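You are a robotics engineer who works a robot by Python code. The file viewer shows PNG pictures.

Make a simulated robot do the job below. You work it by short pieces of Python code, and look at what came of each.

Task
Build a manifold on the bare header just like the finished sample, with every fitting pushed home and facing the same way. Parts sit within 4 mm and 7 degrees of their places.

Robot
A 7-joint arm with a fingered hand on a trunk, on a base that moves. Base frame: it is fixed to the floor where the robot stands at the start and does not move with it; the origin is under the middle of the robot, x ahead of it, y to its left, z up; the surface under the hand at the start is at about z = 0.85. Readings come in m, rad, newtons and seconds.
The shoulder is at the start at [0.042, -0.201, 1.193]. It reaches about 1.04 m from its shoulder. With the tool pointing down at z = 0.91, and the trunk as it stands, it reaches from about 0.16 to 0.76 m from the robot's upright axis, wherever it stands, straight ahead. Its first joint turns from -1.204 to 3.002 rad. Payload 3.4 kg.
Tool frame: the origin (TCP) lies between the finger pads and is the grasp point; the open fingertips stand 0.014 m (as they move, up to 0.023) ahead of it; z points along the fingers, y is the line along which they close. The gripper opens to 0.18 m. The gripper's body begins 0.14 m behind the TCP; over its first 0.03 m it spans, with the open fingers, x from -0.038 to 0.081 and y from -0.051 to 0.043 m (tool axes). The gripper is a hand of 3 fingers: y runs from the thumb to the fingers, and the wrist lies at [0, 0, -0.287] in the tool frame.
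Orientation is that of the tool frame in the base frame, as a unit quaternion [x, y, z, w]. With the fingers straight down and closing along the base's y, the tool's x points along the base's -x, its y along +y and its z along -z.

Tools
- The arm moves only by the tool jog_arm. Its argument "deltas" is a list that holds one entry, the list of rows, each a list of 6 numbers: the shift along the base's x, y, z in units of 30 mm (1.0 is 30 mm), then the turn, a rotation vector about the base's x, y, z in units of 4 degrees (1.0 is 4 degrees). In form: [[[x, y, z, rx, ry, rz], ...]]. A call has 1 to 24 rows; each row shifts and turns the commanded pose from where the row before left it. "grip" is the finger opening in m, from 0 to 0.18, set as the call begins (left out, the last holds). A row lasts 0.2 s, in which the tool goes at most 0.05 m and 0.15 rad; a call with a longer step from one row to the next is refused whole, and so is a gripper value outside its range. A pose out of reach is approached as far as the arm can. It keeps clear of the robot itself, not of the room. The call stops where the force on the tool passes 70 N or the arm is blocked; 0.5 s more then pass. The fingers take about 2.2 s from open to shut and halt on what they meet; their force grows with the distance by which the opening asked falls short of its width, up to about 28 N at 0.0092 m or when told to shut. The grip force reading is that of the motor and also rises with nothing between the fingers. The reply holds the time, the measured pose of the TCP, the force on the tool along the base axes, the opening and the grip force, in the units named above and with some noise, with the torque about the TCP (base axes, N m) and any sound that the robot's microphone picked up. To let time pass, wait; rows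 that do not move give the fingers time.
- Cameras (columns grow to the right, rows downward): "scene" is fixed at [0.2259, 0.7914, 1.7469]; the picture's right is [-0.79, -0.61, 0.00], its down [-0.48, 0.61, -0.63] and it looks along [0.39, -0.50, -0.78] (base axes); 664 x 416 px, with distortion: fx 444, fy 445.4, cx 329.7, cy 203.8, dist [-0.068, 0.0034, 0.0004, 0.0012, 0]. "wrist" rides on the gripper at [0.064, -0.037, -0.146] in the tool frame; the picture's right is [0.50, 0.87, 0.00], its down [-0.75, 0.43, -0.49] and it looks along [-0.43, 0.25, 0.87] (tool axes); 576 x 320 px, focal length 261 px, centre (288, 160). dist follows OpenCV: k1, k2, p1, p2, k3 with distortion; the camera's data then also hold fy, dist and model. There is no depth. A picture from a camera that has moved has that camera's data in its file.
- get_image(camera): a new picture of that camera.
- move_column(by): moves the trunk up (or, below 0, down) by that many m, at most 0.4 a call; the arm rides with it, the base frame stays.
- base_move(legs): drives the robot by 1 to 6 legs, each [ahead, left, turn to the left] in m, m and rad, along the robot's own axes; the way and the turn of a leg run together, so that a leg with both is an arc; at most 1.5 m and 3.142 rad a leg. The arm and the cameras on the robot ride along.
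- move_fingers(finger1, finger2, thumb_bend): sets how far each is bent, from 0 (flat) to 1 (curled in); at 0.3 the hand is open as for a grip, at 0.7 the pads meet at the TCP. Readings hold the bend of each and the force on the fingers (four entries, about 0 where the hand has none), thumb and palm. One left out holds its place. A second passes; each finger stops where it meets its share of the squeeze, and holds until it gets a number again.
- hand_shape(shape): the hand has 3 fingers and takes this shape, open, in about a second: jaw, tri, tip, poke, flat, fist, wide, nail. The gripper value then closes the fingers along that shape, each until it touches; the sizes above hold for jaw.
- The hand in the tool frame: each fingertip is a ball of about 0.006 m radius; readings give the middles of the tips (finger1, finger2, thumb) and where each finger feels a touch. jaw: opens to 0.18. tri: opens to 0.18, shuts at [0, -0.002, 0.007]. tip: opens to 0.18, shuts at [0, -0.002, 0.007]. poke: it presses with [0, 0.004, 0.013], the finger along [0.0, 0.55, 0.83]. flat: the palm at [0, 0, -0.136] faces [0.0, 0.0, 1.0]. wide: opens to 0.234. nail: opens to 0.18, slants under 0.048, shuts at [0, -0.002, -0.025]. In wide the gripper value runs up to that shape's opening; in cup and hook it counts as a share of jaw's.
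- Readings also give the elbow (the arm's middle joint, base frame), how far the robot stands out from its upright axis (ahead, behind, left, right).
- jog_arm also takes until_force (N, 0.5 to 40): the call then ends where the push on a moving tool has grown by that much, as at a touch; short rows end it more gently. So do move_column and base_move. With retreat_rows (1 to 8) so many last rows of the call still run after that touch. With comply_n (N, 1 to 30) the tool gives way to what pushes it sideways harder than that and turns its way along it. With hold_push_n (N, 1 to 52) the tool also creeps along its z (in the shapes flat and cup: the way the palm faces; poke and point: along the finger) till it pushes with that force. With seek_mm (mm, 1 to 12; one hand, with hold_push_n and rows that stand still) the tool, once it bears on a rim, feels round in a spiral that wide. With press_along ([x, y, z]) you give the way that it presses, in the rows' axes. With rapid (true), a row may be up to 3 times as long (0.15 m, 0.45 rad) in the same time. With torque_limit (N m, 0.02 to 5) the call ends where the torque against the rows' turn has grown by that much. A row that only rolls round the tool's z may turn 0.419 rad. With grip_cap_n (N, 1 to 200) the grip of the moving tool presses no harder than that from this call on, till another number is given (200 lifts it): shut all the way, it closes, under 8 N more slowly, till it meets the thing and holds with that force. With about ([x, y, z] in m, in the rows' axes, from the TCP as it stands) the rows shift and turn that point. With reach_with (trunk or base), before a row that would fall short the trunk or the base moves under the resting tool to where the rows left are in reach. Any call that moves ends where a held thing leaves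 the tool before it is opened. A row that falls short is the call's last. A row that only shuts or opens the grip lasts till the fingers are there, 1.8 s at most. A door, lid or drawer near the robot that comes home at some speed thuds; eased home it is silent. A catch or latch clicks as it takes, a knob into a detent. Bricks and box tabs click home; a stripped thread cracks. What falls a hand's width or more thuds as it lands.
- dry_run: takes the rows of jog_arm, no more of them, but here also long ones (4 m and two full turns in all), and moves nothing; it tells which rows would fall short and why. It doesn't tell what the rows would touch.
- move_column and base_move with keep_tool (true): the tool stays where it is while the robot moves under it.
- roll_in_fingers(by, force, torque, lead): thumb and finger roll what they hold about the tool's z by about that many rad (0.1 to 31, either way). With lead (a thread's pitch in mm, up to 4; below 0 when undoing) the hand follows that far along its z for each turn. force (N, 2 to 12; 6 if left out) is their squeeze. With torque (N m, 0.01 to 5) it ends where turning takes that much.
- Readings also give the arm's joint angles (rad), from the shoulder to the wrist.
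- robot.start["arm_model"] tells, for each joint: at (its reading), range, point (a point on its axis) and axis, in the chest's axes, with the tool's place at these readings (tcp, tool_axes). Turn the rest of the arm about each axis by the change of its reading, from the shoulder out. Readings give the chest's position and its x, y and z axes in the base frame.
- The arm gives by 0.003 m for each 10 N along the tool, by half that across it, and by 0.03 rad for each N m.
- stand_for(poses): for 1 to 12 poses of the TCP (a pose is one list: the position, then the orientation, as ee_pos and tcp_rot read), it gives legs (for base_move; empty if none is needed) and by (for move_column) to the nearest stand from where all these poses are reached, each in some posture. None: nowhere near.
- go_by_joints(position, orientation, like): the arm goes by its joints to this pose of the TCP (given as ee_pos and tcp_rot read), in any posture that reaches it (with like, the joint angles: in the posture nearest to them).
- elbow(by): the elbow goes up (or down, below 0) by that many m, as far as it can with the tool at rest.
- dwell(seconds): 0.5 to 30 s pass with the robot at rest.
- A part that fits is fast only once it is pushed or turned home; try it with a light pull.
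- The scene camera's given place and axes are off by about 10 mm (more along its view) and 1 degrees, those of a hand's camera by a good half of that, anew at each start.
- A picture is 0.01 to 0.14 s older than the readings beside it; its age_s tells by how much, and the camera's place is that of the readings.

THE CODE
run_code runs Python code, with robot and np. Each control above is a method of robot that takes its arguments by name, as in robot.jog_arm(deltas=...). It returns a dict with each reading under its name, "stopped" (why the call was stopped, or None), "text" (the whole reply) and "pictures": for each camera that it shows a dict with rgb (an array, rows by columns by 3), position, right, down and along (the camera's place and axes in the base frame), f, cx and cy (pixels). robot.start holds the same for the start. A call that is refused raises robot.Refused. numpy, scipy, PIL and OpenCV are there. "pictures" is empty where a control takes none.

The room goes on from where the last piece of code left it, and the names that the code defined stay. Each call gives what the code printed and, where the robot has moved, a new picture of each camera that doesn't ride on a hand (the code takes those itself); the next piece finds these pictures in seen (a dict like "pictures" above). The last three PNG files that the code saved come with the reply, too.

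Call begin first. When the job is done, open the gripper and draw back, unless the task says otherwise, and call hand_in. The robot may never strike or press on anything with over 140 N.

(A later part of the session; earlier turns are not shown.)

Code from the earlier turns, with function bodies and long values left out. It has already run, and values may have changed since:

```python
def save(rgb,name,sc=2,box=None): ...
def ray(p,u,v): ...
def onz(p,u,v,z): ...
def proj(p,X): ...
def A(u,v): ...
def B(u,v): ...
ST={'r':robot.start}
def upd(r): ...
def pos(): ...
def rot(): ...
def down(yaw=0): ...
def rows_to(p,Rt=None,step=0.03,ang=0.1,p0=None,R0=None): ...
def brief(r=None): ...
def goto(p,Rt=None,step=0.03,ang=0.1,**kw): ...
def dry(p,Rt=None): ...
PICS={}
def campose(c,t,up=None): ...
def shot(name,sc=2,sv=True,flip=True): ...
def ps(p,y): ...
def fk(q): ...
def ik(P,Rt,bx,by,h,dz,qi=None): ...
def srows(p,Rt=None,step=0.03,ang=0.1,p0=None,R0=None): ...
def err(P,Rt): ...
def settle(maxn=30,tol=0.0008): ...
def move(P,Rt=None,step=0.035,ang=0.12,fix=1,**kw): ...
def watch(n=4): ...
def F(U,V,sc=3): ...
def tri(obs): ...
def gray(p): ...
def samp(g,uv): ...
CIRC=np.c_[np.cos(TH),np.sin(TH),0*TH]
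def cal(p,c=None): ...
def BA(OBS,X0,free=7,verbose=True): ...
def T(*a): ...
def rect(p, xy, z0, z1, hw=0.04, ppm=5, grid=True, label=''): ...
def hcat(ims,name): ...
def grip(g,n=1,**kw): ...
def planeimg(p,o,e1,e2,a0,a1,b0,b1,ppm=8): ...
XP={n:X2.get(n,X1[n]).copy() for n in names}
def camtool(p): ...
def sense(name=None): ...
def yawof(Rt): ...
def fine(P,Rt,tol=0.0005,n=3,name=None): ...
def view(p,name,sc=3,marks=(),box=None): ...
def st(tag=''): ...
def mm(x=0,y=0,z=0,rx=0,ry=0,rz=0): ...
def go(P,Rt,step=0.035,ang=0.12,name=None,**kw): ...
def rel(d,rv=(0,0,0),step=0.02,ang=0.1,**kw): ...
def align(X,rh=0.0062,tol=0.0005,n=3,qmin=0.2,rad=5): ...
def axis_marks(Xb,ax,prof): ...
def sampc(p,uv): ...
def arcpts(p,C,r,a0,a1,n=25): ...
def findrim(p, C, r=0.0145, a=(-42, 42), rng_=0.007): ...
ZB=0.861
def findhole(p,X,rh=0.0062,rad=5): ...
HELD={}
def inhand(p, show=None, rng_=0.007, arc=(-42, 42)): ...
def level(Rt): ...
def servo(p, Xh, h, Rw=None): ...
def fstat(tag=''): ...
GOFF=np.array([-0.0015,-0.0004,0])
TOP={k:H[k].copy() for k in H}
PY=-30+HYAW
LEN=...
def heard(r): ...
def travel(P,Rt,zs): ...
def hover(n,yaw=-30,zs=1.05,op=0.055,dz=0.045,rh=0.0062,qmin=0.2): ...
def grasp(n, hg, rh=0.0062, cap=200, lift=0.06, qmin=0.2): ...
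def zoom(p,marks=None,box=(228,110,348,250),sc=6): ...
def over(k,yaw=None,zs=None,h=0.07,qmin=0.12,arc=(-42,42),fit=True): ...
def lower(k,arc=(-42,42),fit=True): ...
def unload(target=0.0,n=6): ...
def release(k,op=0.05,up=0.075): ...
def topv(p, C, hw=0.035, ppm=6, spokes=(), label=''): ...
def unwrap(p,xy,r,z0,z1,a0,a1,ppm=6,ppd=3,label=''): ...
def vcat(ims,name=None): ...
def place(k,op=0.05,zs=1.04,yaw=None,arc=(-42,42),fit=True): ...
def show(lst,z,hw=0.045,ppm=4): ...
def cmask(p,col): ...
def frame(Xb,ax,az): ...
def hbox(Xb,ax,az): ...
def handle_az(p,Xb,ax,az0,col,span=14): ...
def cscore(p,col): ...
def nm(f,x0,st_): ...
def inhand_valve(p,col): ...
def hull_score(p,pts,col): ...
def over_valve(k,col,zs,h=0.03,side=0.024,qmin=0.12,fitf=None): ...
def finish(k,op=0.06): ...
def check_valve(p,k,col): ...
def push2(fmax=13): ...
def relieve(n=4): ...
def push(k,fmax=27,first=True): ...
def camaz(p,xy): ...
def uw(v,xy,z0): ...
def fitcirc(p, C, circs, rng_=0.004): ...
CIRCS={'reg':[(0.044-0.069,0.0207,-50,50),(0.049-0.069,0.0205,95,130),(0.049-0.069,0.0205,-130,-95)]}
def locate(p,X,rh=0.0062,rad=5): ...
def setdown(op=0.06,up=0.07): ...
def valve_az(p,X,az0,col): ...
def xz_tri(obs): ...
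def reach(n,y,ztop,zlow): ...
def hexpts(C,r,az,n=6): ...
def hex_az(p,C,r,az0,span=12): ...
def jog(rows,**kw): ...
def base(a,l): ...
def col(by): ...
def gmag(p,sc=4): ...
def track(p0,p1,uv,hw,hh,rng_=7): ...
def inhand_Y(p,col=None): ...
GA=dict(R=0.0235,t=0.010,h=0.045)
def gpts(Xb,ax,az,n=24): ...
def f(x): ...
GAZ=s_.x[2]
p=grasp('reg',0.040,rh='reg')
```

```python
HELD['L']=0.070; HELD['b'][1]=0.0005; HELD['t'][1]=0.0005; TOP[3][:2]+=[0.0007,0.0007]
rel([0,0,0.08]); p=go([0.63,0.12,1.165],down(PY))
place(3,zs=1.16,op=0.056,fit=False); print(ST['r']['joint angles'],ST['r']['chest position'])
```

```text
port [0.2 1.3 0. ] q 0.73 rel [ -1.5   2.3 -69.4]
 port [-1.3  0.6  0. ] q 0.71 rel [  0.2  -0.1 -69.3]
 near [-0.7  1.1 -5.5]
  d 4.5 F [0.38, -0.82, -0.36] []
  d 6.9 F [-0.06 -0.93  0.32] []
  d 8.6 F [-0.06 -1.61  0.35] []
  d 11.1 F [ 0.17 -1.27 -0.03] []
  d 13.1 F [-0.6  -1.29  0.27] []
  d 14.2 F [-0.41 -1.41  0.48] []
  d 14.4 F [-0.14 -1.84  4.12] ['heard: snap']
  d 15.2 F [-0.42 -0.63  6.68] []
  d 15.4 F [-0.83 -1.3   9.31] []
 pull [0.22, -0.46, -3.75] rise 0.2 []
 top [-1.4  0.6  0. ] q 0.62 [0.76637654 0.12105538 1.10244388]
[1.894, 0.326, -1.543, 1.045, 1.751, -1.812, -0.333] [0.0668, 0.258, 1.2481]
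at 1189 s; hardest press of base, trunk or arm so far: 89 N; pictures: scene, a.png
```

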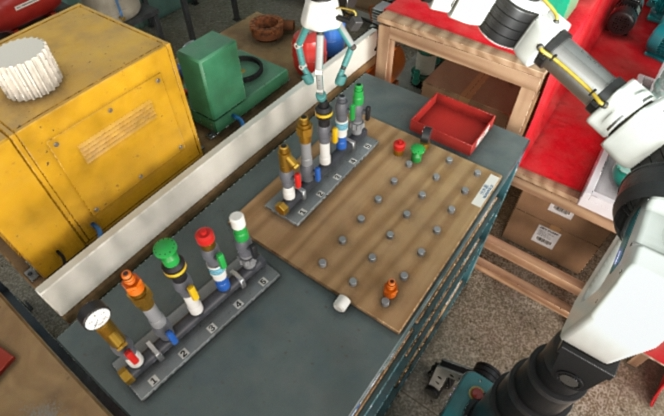

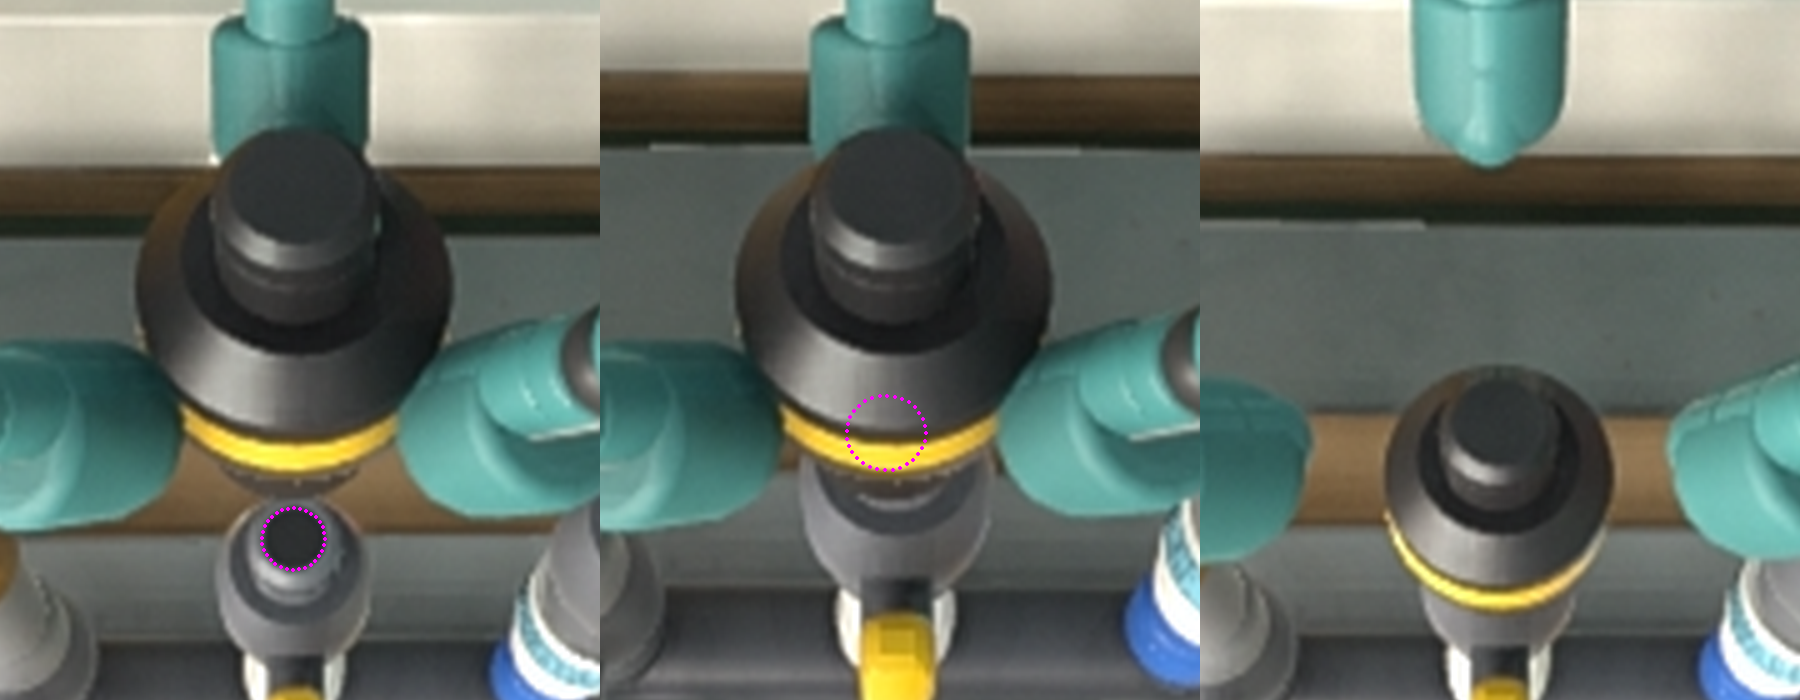

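```python
LEN.update(rose=0.047,vent=0.048,orange=0.0485,gauge=0.0695)
XP['rose'][2]=ZB+0.047
CIRCS['rose']=[(-0.008,0.0197,-75,75),(-0.003,0.0197,105,255)]
p=go([0.62,0.05,1.15],down(-50))
Xn=hover('rose',yaw=-68.5,zs=1.0,op=0.054,rh='rose',dz=0.05)
p=sense('hrose')
hcat([view(p,None,5,[arcpts(p,Xn+[0,0,h],r,a,b) for h,r,a,b in CIRCS['rose']],(168,90,408,290)),topv(p,Xn-[0,0,0.0015],hw=0.025,ppm=12,spokes=range(0,360,30))],'a.png')
```

```text
align [ 0.2 -0.2] q 0.32
rose moved by [-0.2 -0.3  0. ]
at 1198 s; hardest press of base, trunk or arm so far: 89 N; pictures: scene, a.png
```

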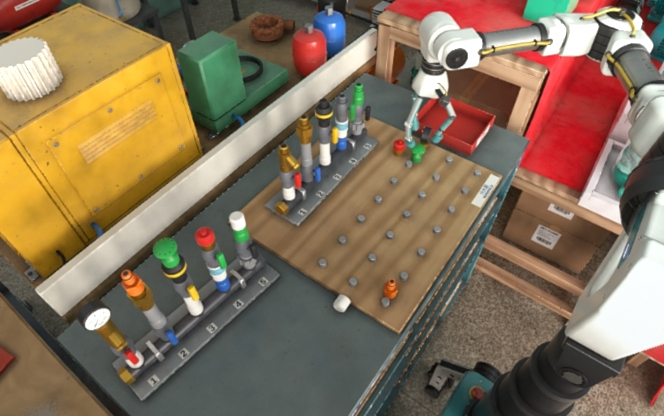

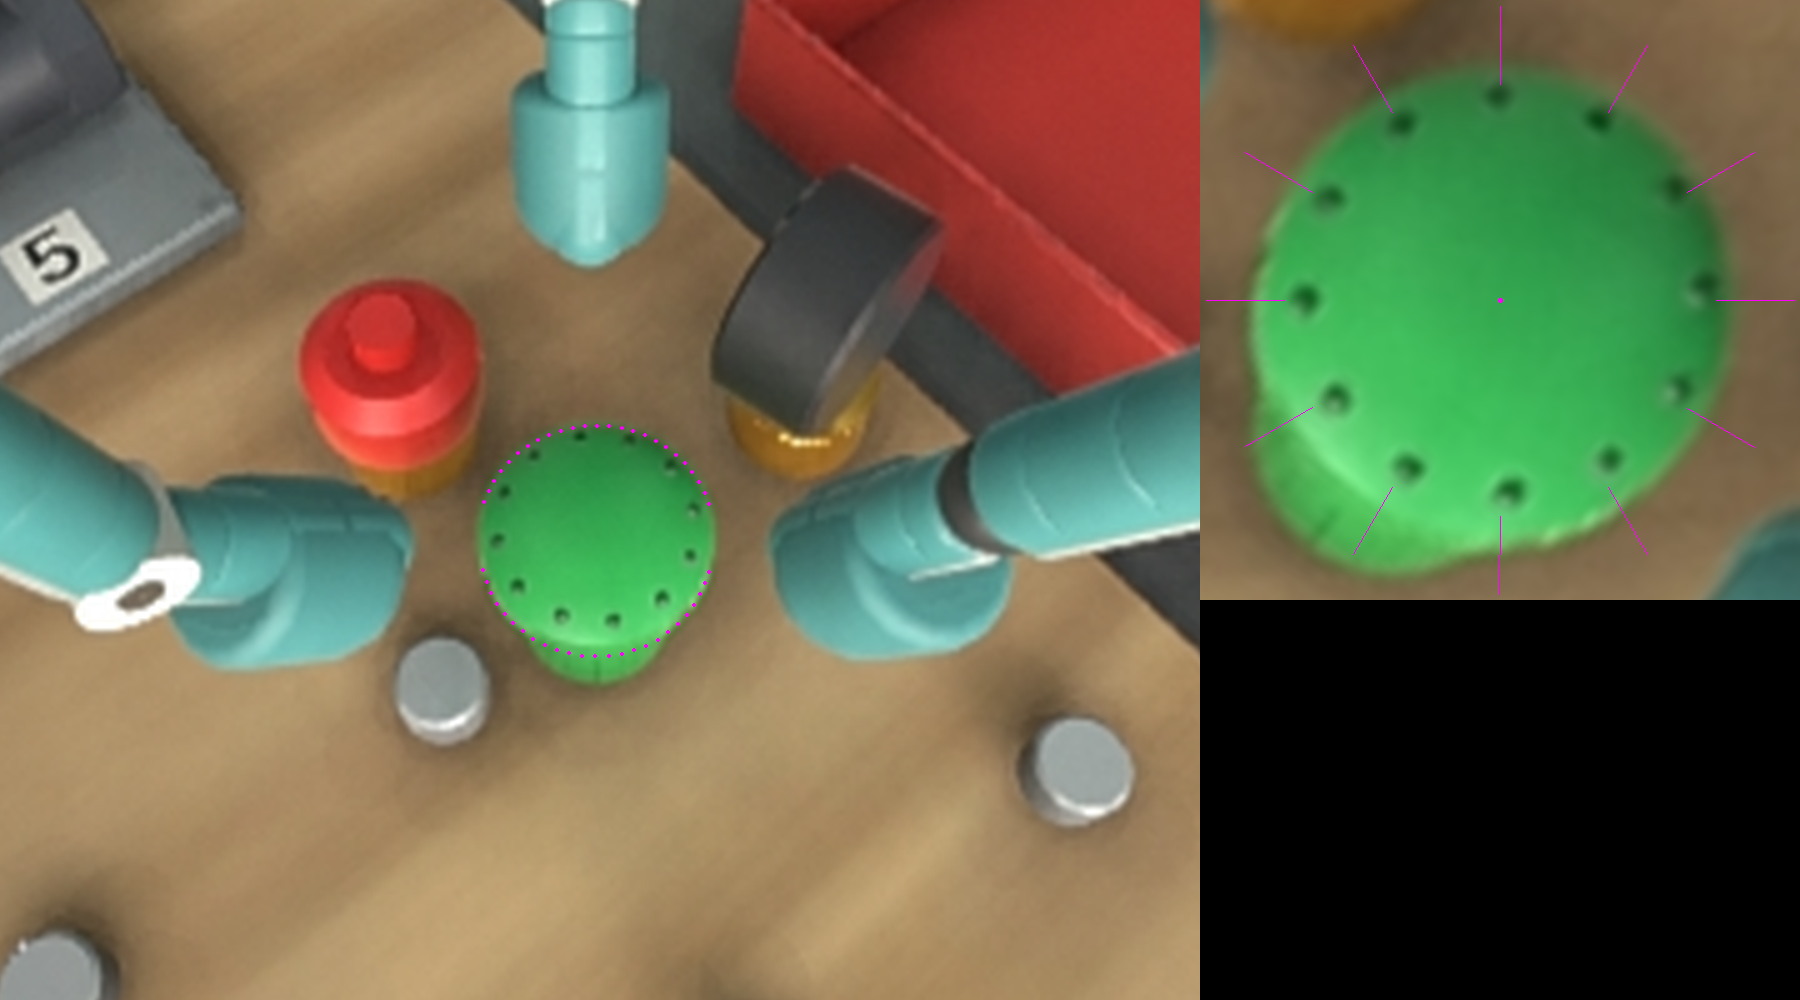

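```python
p=grasp('rose',0.040,rh='rose',qmin=0.15); inhand(p,arc=(-35,35),rng_=0.003); print(ST['r']['finger forces'],ST['r'].get('touch')); zoom(p,box=(218,100,358,250)).save('b.png')
```

```text
down [0.5 0.3 0.3] q 0.35 tcp z 0.9077 0.9095
 grip 0.0366 [17.5, 18.9, 0.0, 0.0, 19.4, 0.1] [[0.0157, 0.0108, 0.0072], [-0.0178, 0.0114, 0.0071], [0.0005, -0.019, 0.007]] [-0.08, -0.09, -0.24]
 lifted [592.6 -73.1 968. ] F [0.4, -0.3, -0.3] T [-0.01, 0.03, -0.01] op 0.0364 None []
 inhand t [0.1 0.4 0.3] b [-0.5 -0.7 47.3] world tilt [0.8 1.1] q 0.28 41
[18.2, 19.0, 0.0, 0.1, 18.3, 0.0] [[0.0164, 0.0105, 0.0068], [-0.0184, 0.0107, 0.007], [0.0002, -0.0185, 0.0062]]
at 1205 s; hardest press of base, trunk or arm so far: 89 N; pictures: scene, b.png
```

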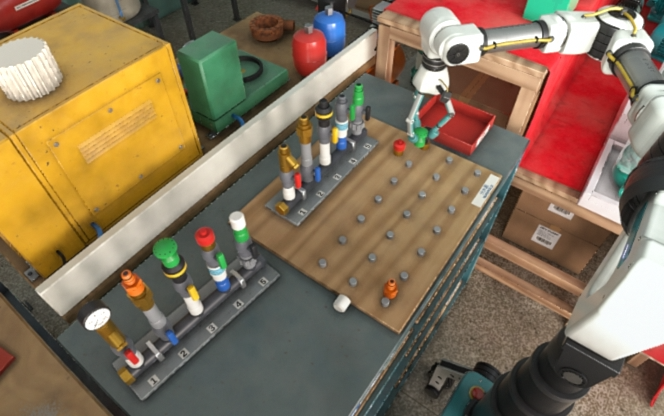

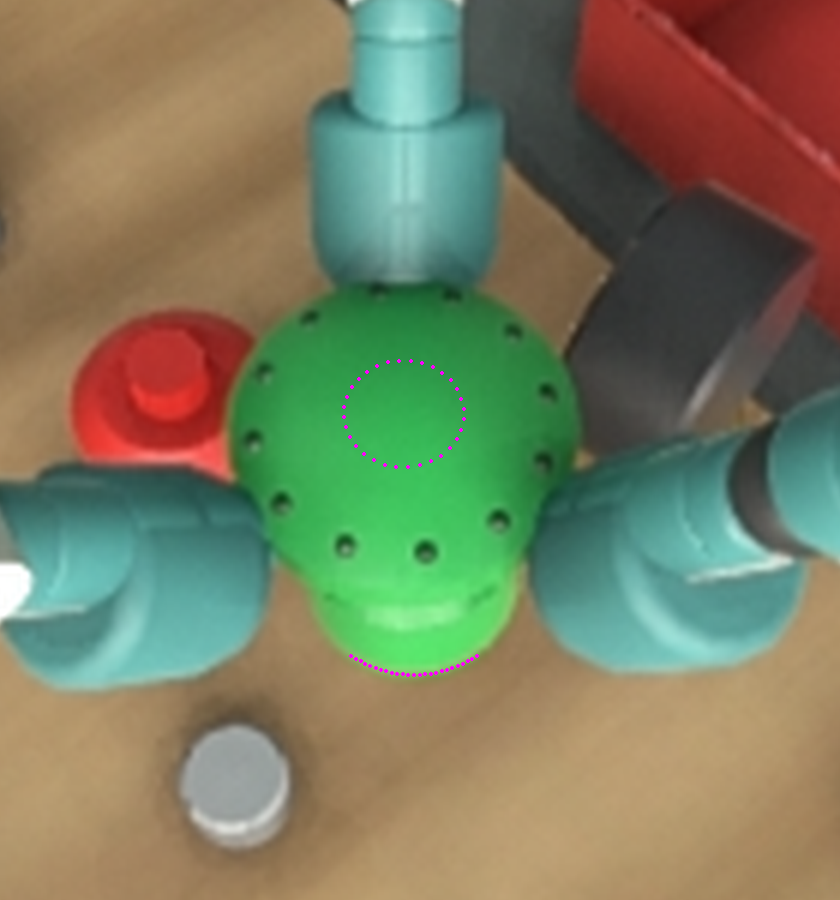

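```python
def over(k,yaw=None,zs=None,h=0.07,qmin=0.12,arc=(-42,42),fit=True,prh=0.0062,fitf=None):
    Rl=down(PY if yaw is None else yaw); P=TOP[k]+[0,0,h]-Rl.apply(HELD['b'])
    zs=P[2] if zs is None else zs
    p=travel(P,Rl,zs)
    for i in range(2):
        p=sense('over%d'%k); HELD['marks']=[]
        if fitf: fitf(p)
        elif fit: inhand(p,rng_=0.003,arc=arc)
        Xb=p['tcp']+p['tcprot'].apply(HELD['b'])
        Xh,q=locate(p,TOP[k],prh,rad=4); print(' port',((Xh-TOP[k])*1000).round(1),'q %.2f'%q,'rel',((Xh-Xb)*1000).round(1))
        if q<qmin or np.linalg.norm(Xh-TOP[k])>0.005: view(p,'a',3,[TOP[k]+CIRC*0.01]); raise RuntimeError('port not seen')
        if i==0: servo(p,Xh,h,Rl)
    HELD['Xh']=Xh; HELD['Rw']=Rl; HELD['marks']=HELD.get('marks',[])+[Xh+CIRC*0.0066]; HELD['p']=p
    return p
HELD['t'][:2]=[-0.0008,0.0]
CIRCS['reg2']=[(0.044-0.070,0.0207,-70,70),(0.036-0.070,0.0207,-60,60)]
rel([0,0,0.08]); p=go([0.63,0.10,1.2],down(-38.5)); print(ST['r']['chest position'])
def fit_rim_only(p,arc=(-35,35)):
    Rt=p['tcprot']; P=p['tcp']; Xb,q2=findrim(p,P+Rt.apply(HELD['b']),0.0145,arc,0.002); HELD['b']=Rt.inv().apply(Xb-P); HELD['marks']=[arcpts(p,Xb,0.0145,*arc)]; print(' b',(HELD['b']*1000).round(1),round(q2))
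p=over(3,yaw=-38.5,zs=1.2,h=0.06,prh='reg2',fitf=fit_rim_only); print(ST['r']['joint angles'],ST['r']['chest position'])
zoom(p,HELD['marks']+[arcpts(p,HELD['Xh']+[0,0,h],r,a,b) for h,r,a,b in CIRCS['reg2']],box=(218,110,358,280)).save('b.png')
```

```text
[0.062, 0.2569, 1.2698]
 b [-0.1  0.2 47.3] 108
 port [-0.2  0.1  0. ] q 0.52 rel [  1.3  -0.6 -59.7]
 b [ 0.1  0.5 47.3] 105
 port [-1.3 -0.2  0. ] q 0.58 rel [  0.   -0.  -59.8]
[1.963, 0.267, -1.588, 0.93, 1.789, -1.843, -0.211] [0.0644, 0.2578, 1.2615]
at 1215 s; hardest press of base, trunk or arm so far: 89 N; pictures: scene, b.png
```

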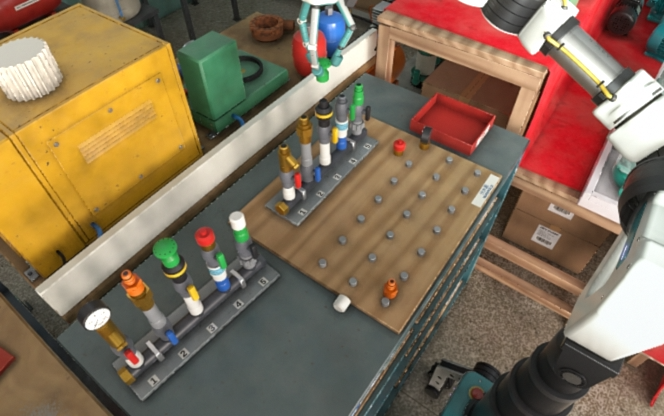

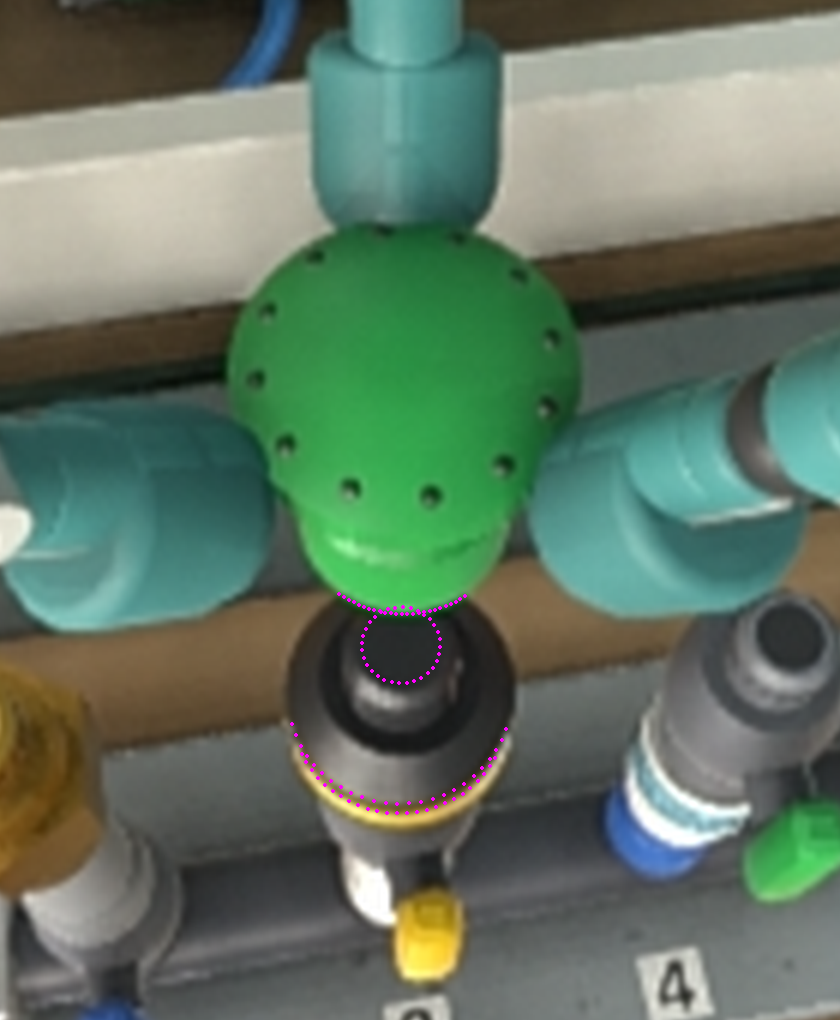

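```python
HELD['Xh'][0]-=0.0007; HELD['hole']=False
p=finish(3,op=0.056); zoom(p,[],box=(188,120,388,300),sc=5).save('a.png')
```

```text
near [-1.6  0.1 -2.9]
  d 5.4 F [0.14, 0.31, -0.24] []
  d 7.4 F [ 0.32  0.09 -0.06] []
  d 9.9 F [ 0.5   0.06 -0.23] []
  d 10.9 F [-0.03  0.07 -0.26] []
  d 12.1 F [ 0.54  0.08 -0.07] []
  d 14.6 F [-0.1  -0.47  3.41] []
  d 14.7 F [ 0.  -1.2  5.8] ['heard: snap']
  d 14.9 F [ 0.05 -0.97  8.95] []
  d 14.4 F [ 0.49 -1.2  12.48] []
 pull [0.44, -0.16, -2.8] rise 0.7 []
at 1248 s; hardest press of base, trunk or arm so far: 89 N; pictures: scene, a.png
```

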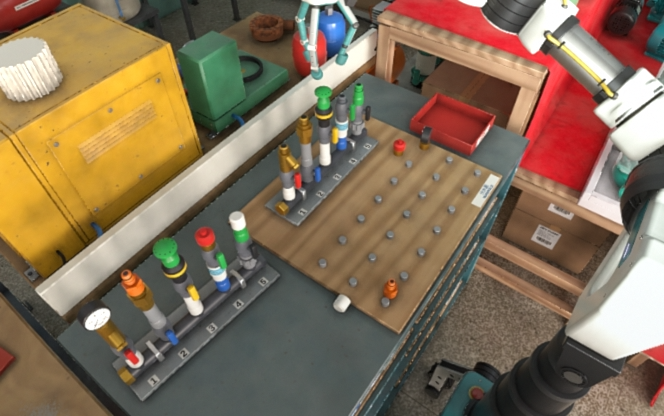

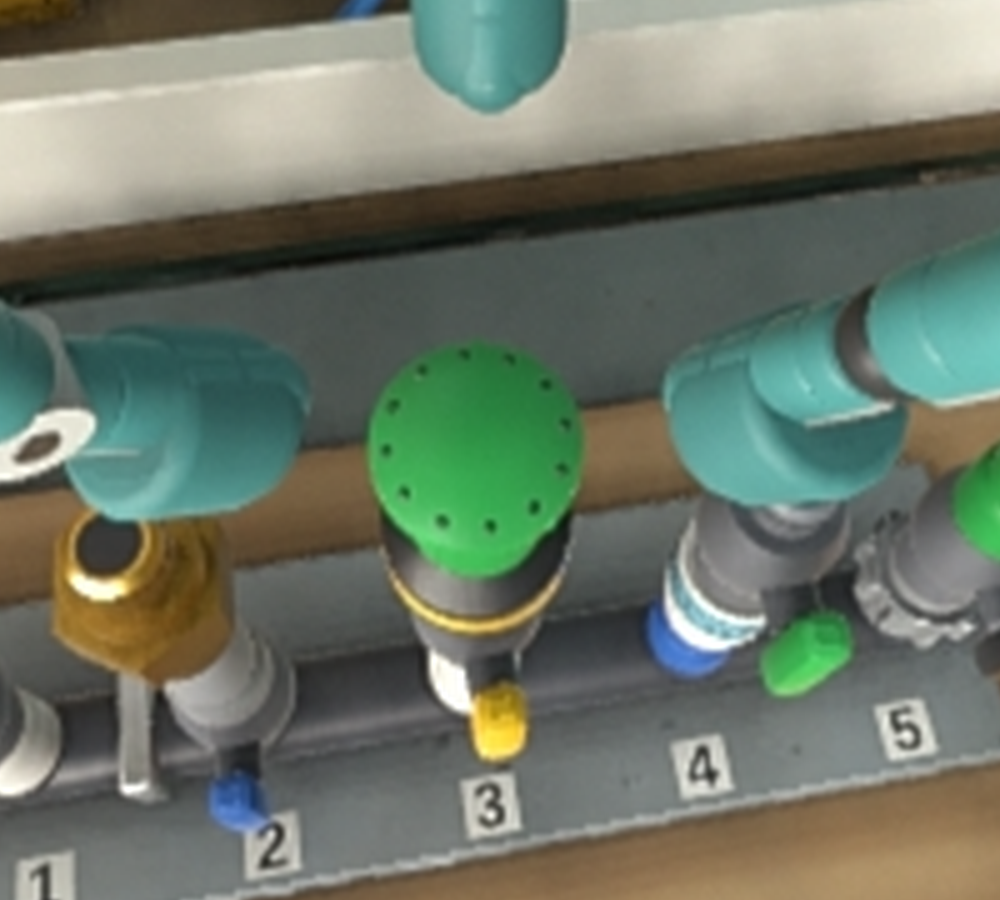

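```python
XP['vent'][2]=ZB+0.048
CIRCS['vent']=[(-0.0115,0.0165,95,265),(-0.048,0.0145,-50,50)]
p=go([0.63,0.05,1.2],down(-10)); p=go([0.635,-0.07,1.08],down(30))
Xn=hover('vent',yaw=30,zs=1.0,op=0.05,rh='vent',dz=0.05)
p=sense('hvent')
view(p,'a',5,[arcpts(p,Xn+[0,0,h],r,a,b) for h,r,a,b in CIRCS['vent']]+[Xn+CIRC*0.0055],(168,90,408,290))
```

```text
align [0.9 0.9] q 0.39
 align [ 0.3 -0.3] q 0.38
vent moved by [0.5 0.4 0. ]
at 1259 s; hardest press of base, trunk or arm so far: 89 N; pictures: scene, a.png
```

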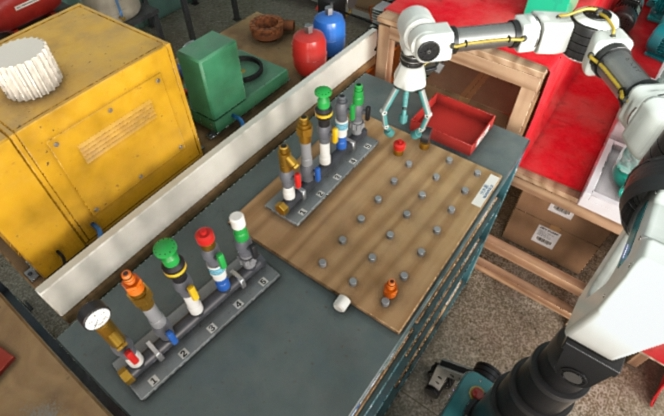

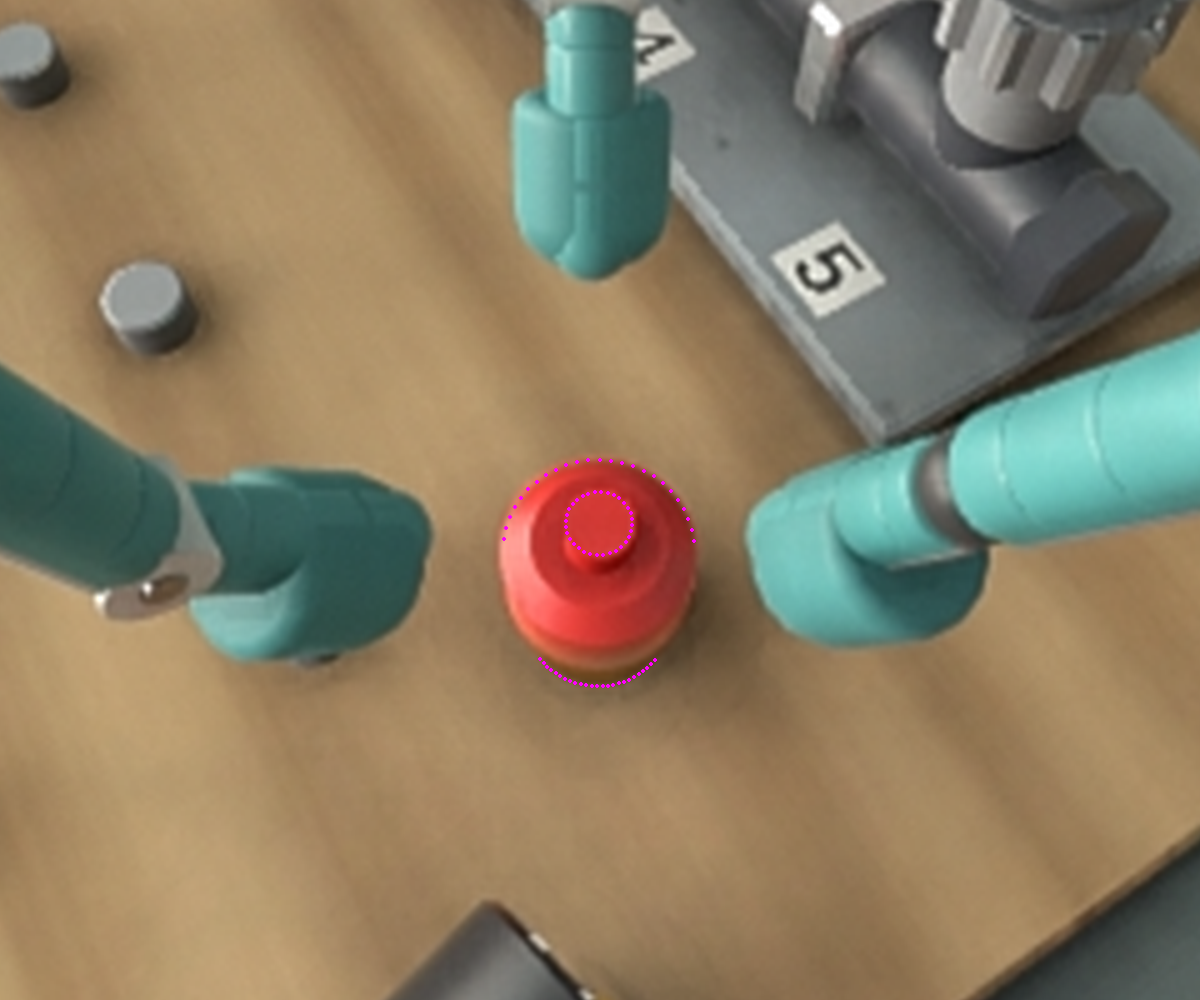

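```python
p=grasp('vent',0.029,rh='vent',qmin=0.15)
CIRCS['venttop']=[(-0.0115,0.0165,95,150),(-0.0115,0.0165,210,265),(0,0.0055,0,360),(-0.007,0.0117,0,360)]; HELD['rh']='venttop'
inhand(p,arc=(-35,35),rng_=0.003); i1=zoom(p,box=(218,110,358,280))
rel([-0.01,0,0.10]); p=go([0.64,0.03,1.175],down(-15))
p=over(4,yaw=-15,zs=1.175,arc=(-35,35)); hcat([i1,zoom(p,box=(218,110,358,280))],'a.png')
```

```text
down [-0.7 -0.9 12.4] q 0.34 tcp z 0.8966 0.8964
 grip 0.0297 [17.7, 19.5, 0.1, 0.0, 20.9, 0.1] [[0.0129, 0.0084, 0.007], [-0.0156, 0.0108, 0.007], [-0.0001, -0.0147, 0.0059]] [0.44, 0.11, 0.1]
 lifted [647.7 -70.2 956.6] F [0.1, 0.3, -0.7] T [-0.01, 0.0, -0.02] op 0.0296 None []
 inhand t [ -1.8   0.8 -12.3] b [-2.   0.7 35.7] world tilt [-0.3  0.3] q 0.38 62
 inhand t [ -2.1   0.1 -12.3] b [-2.3 -0.1 35.7] world tilt [0.1 0.6] q 0.33 30
 port [-0.4 -0.5  0. ] q 0.70 rel [ -0.7   3.  -69.6]
 inhand t [ -2.1   0.3 -12.3] b [-2.2  0.1 35.7] world tilt [ 0.1 -0.2] q 0.32 30
 port [-0.  1.  0.] q 0.71 rel [  0.8   0.1 -70.9]
at 1278 s; hardest press of base, trunk or arm so far: 89 N; pictures: scene, a.png
```

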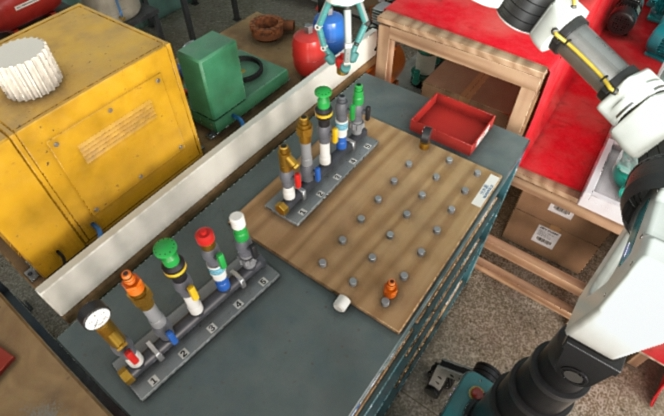

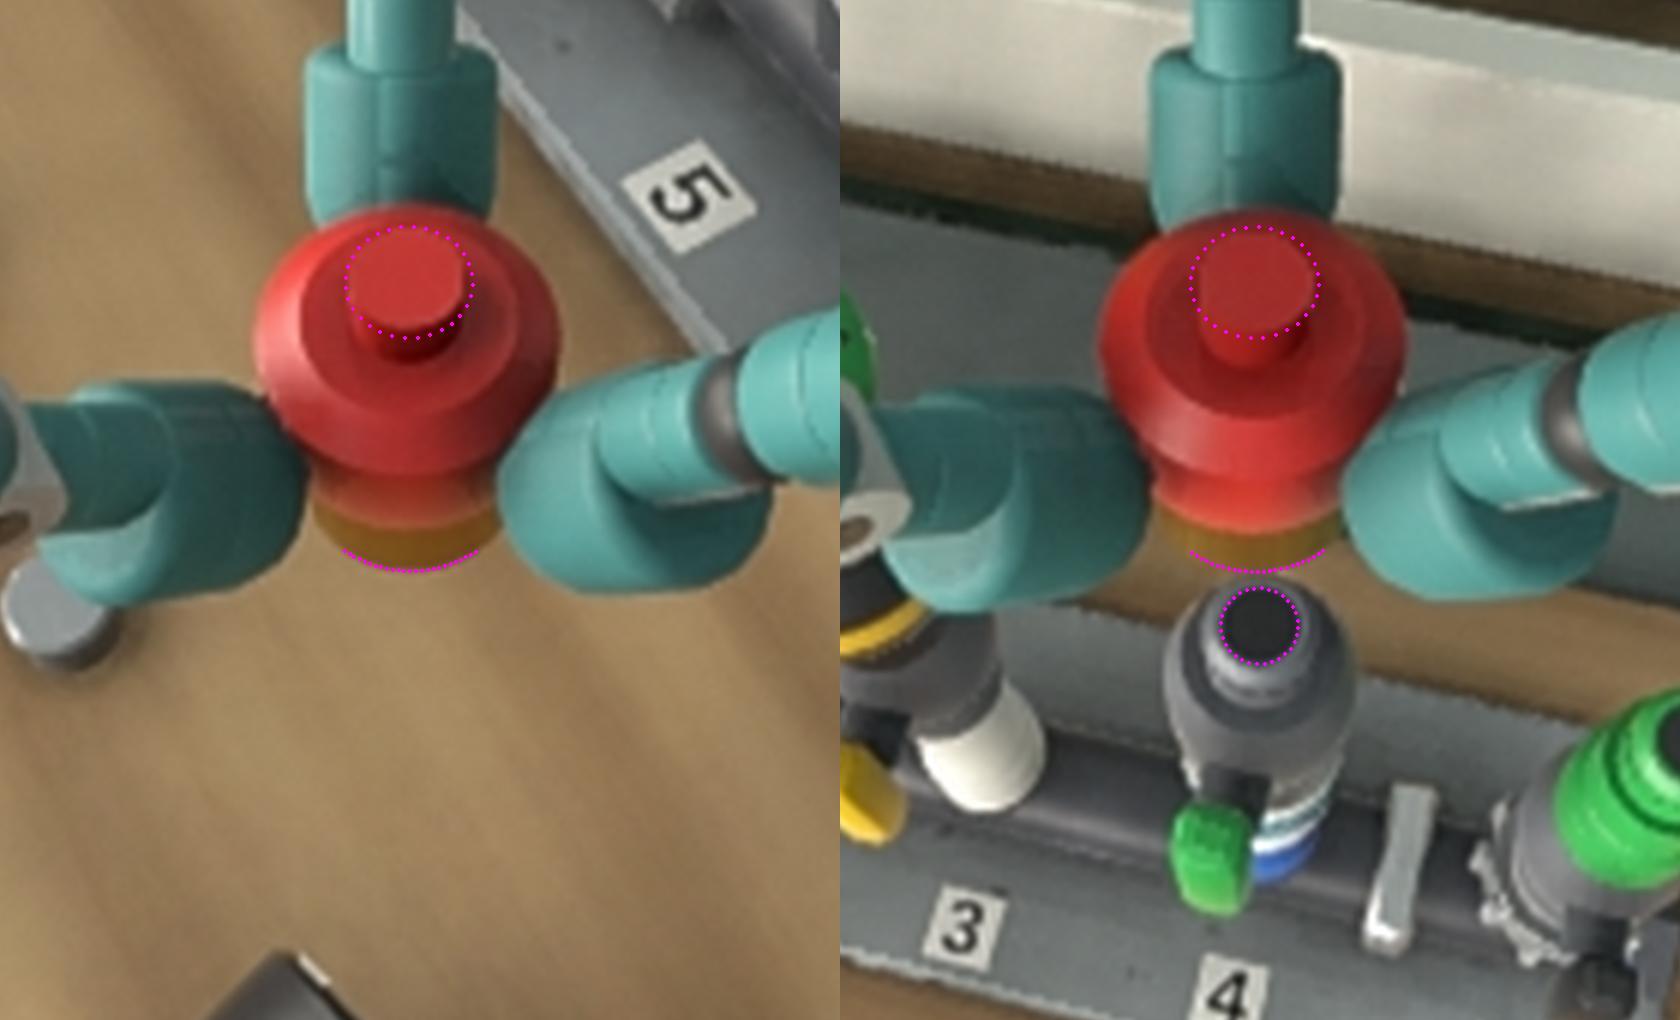

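```python
HELD['hole']=False
p=finish(4,op=0.048); zoom(p,[],box=(188,120,388,300),sc=5).save('a.png')
```

```text
near [-0.3 -0.4 -3.8]
  d 6.2 F [0.13, -0.12, -0.52] []
  d 9.0 F [ 0.04  0.07 -0.91] []
  d 9.8 F [-0.15 -0.12 -0.71] []
  d 10.8 F [ 0.2  -0.11 -0.73] []
  d 14.3 F [-0.07 -0.08  0.48] []
  d 14.5 F [0.26 0.   4.31] ['heard: snap']
  d 14.7 F [-0.92  0.29  7.86] []
  d 13.9 F [-0.06 -0.34 11.1 ] []
 pull [0.19, -0.11, -2.5] rise 0.3 []
at 1315 s; hardest press of base, trunk or arm so far: 89 N; pictures: scene, a.png
```

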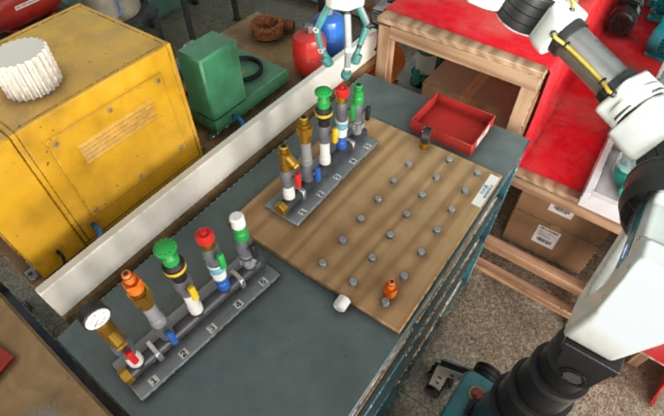

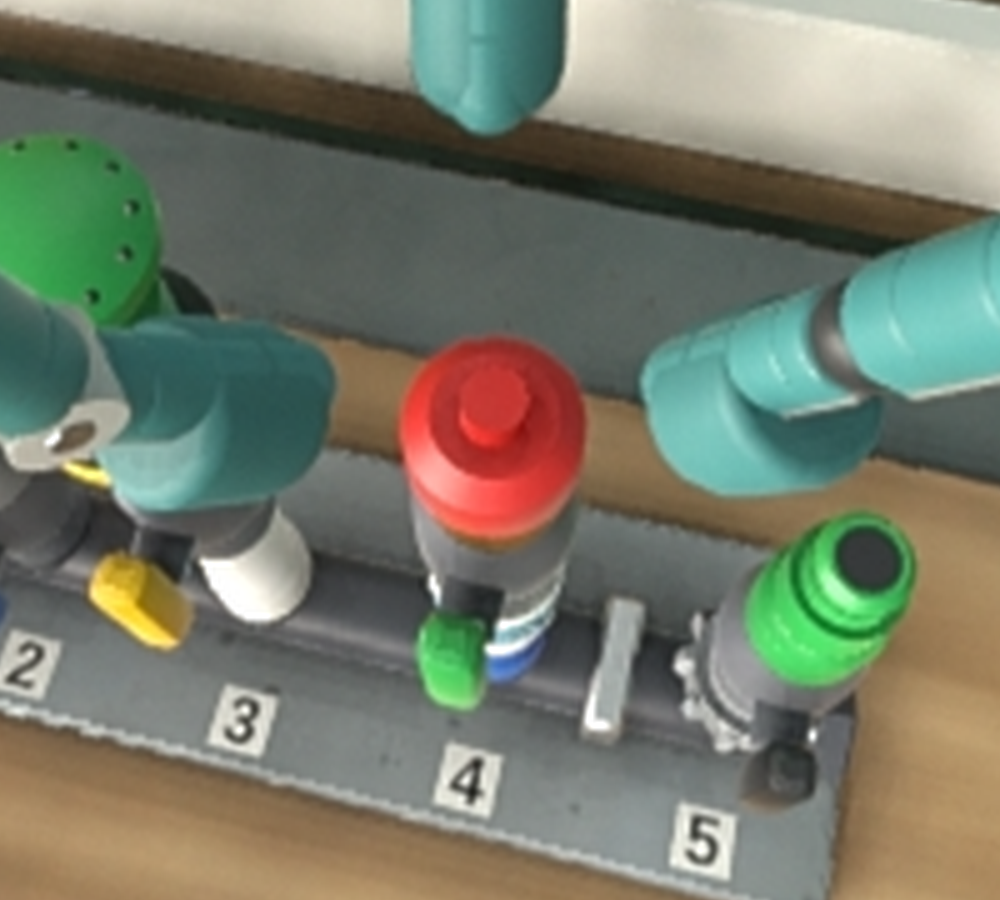

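```python
print('tray top corner',T(('g1',1088,388,3),('g2',790,332,3)),T(('g1',1193,908,3),('g2',1238,449,3)))
p=cal(PICS['g1']); print(onz(p,*F(1068,430),0.85),onz(p,*F(1150,912),0.85))
p=go([0.64,0.0,1.16],down(-40)); p=go([0.59,-0.135,1.04],down(-110))
print(dry([0.60,-0.135,0.98],down(-197)).split('\n')[0],ST['r']['joint angles'])
```

```text
tray top corner [ 0.67958545 -0.18911336  0.88886261] [ 0.48383527 -0.19294523  0.89121231]
[ 0.68291599 -0.18976189  0.85      ] [ 0.48273563 -0.1928096   0.85      ]
every row is in reach [1.841, 1.166, -1.709, 1.874, 1.679, -1.628, 1.056]
at 1321 s; hardest press of base, trunk or arm so far: 89 N; pictures: scene
```

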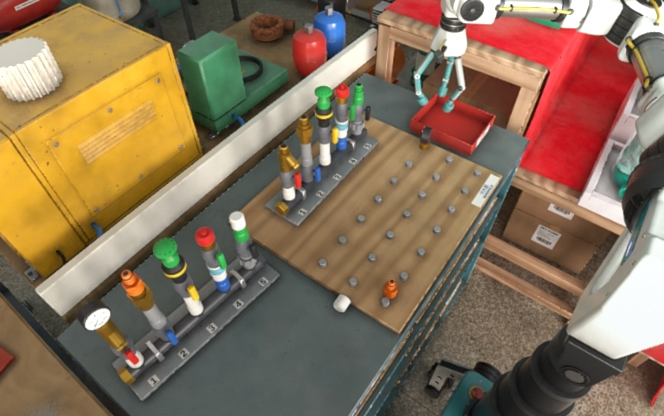

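```python
grip(0.061)
Rt=down(-197); X=XP['gauge']
p=go(np.r_[(X-Rt.apply(GOFF))[:2],0.98],Rt); print(ST['r']['joint angles'])
def fit_gauge(p,Xb0,az0,ax=(0,0,1)):
    def f(x):
        Xb=Xb0+np.r_[x[:2]/1000,0]; 
        return -hull_score(p,gpts(Xb,ax,x[2]),None)-hull_score(p,gpts(Xb,ax,x[2])[24:]*0.95+0.05*gpts(Xb,ax,x[2])[24:].mean(0),None)*0.7
    b=min((nm(f,[a,c,az0+d],[1,1,2]) for a,c in((0,0),(1.5,0),(-1.5,0)) for d in(-4,0,4)),key=lambda s:s.fun)
    return Xb0+np.r_[b.x[:2]/1000,0],b.x[2],-b.fun
p=sense('hg'); Xb,az,q=fit_gauge(p,np.r_[X[:2],ZB],GAZ); print(Xb,az,q,((Xb-p['tcp']-p['tcprot'].apply(GOFF))*1000).round(1))
Xr,q=findrim(p,np.r_[X[:2],ZB],rng_=0.003); print(Xr,q)
view(p,'a',6,[gpts(Xb,[0,0,1],az),arcpts(p,Xr,0.0145,-42,42)],(188,110,388,280))
```

```text
[1.785, 1.143, -1.801, 1.838, 1.621, -1.497, 2.548]
[ 0.60432712 -0.13497294  0.861     ] 14.335450474463478 1.232305472719648 [   1.7    1.7 -119.3]
[ 0.5977977  -0.13595109  0.861     ] 35.010666760736285
at 1328 s; hardest press of base, trunk or arm so far: 89 N; pictures: scene, a.png
```

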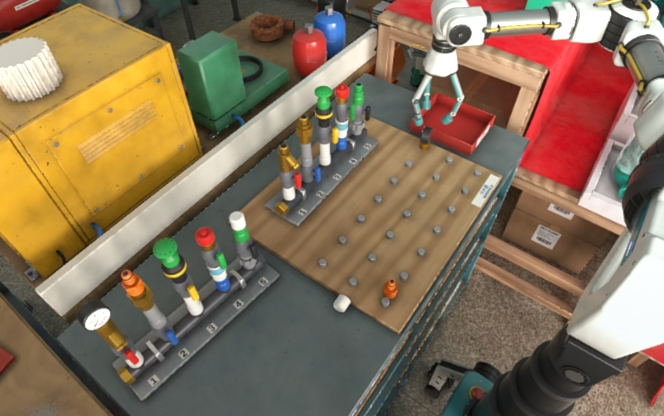

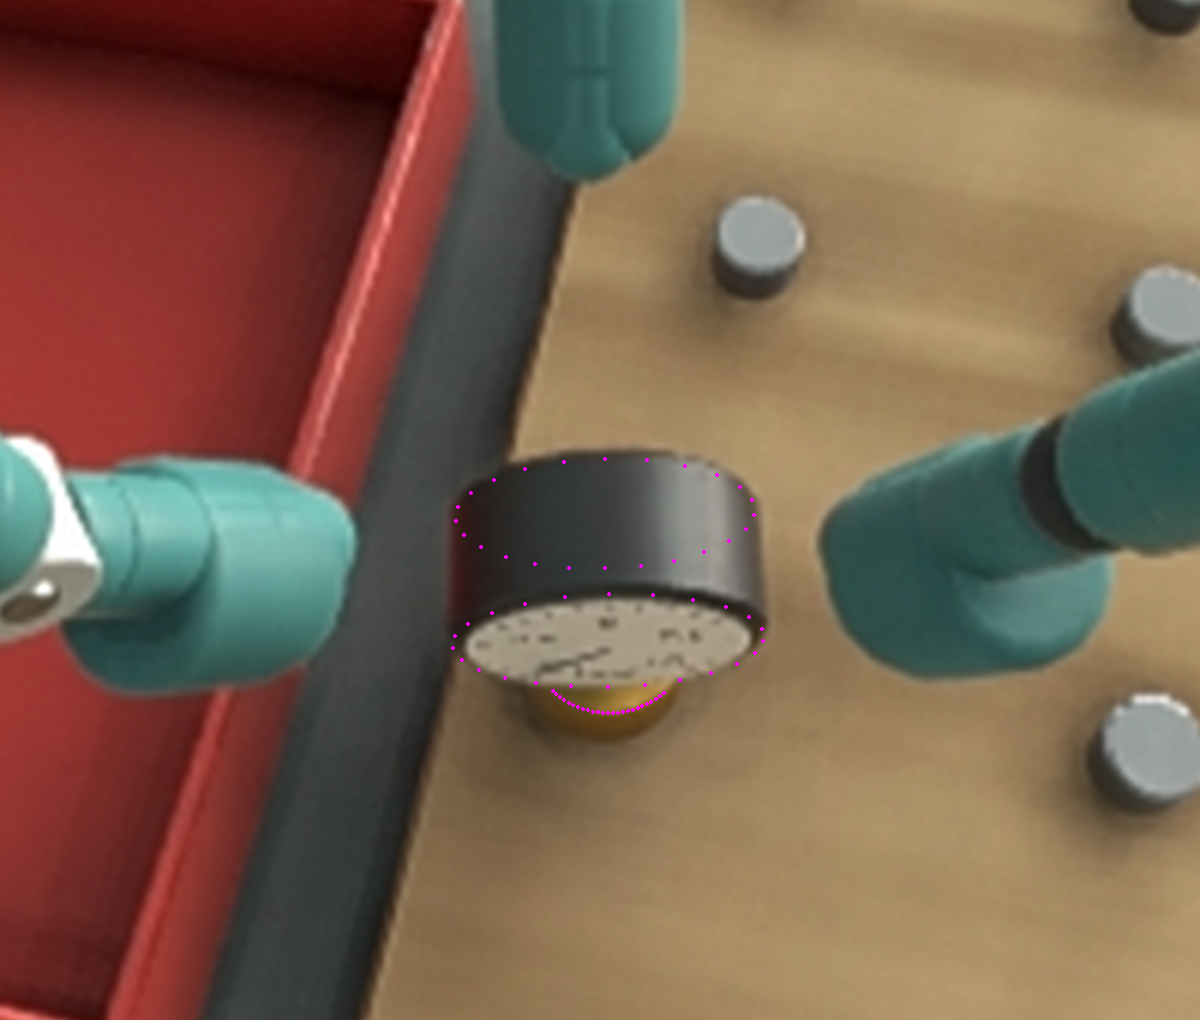

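```python
GA.update(R=0.0235,t=0.0105,h=0.0467)
Xr,q=findrim(p,np.r_[0.6035,-0.135,ZB],a=(-55,55),rng_=0.0021); print(Xr,q)
Xb,az,q=fit_gauge(p,Xr,14); print(Xb,az,q)
X=0.5*(Xr+Xb); e=X-p['tcp']-p['tcprot'].apply(GOFF); print(e*1000)
rel([e[0],e[1],0],(0,0,az-210-(yawof(p['tcprot'])-360)))
p=sense(); z=ZB+0.013+0.007
r=rel([0,0,0.925-p['tcp'][2]],step=0.012,until_force=3); p=sense()
Xr,q=findrim(p,X,a=(-55,55),rng_=0.0021); e=Xr-p['tcp']-p['tcprot'].apply(GOFF); print(e*1000,q); i1=zoom(p,[arcpts(p,Xr,0.0145,-55,55)],box=(208,90,368,250),sc=5)
assert not r['stopped'] and np.linalg.norm(e[:2])<0.003
r=rel([e[0],e[1],z-p['tcp'][2]],step=0.006,until_force=3); p=sense('pre_gauge'); fstat()
Xr,q=findrim(p,X,a=(-55,55),rng_=0.0021); e=Xr-p['tcp']-p['tcprot'].apply(GOFF); print(e*1000,q,p['tcp'])
Xb,az,q=fit_gauge(p,Xr,14); print(Xb,az,q)
hcat([i1,zoom(p,[arcpts(p,Xr,0.0145,-55,55),gpts(Xb,[0,0,1],az)],box=(208,70,368,230),sc=5)],'a.png')
```

```text
[ 0.60295775 -0.13555001  0.861     ] 25.168496803273456
[ 0.60390655 -0.13496077  0.861     ] 14.377771635628509 1.273108828883211
[   0.78533719    1.3714189  -119.30702001]
[ -0.53344948  -0.53810335 -65.22101093] 31.89101446607674
 [ 605.4 -136.6  881.9] F [0.4, -0.5, 0.9] T [0.0, 0.01, -0.01] op 0.0592 None []
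[  0.25653326   0.87102464 -20.26312476] 32.44840443506837 [ 0.60249293 -0.13709579  0.8812677 ]
[ 0.60185712 -0.13472939  0.861     ] 18.484957483134586 1.0787294479493617
at 1334 s; hardest press of base, trunk or arm so far: 89 N; pictures: scene, a.png
```

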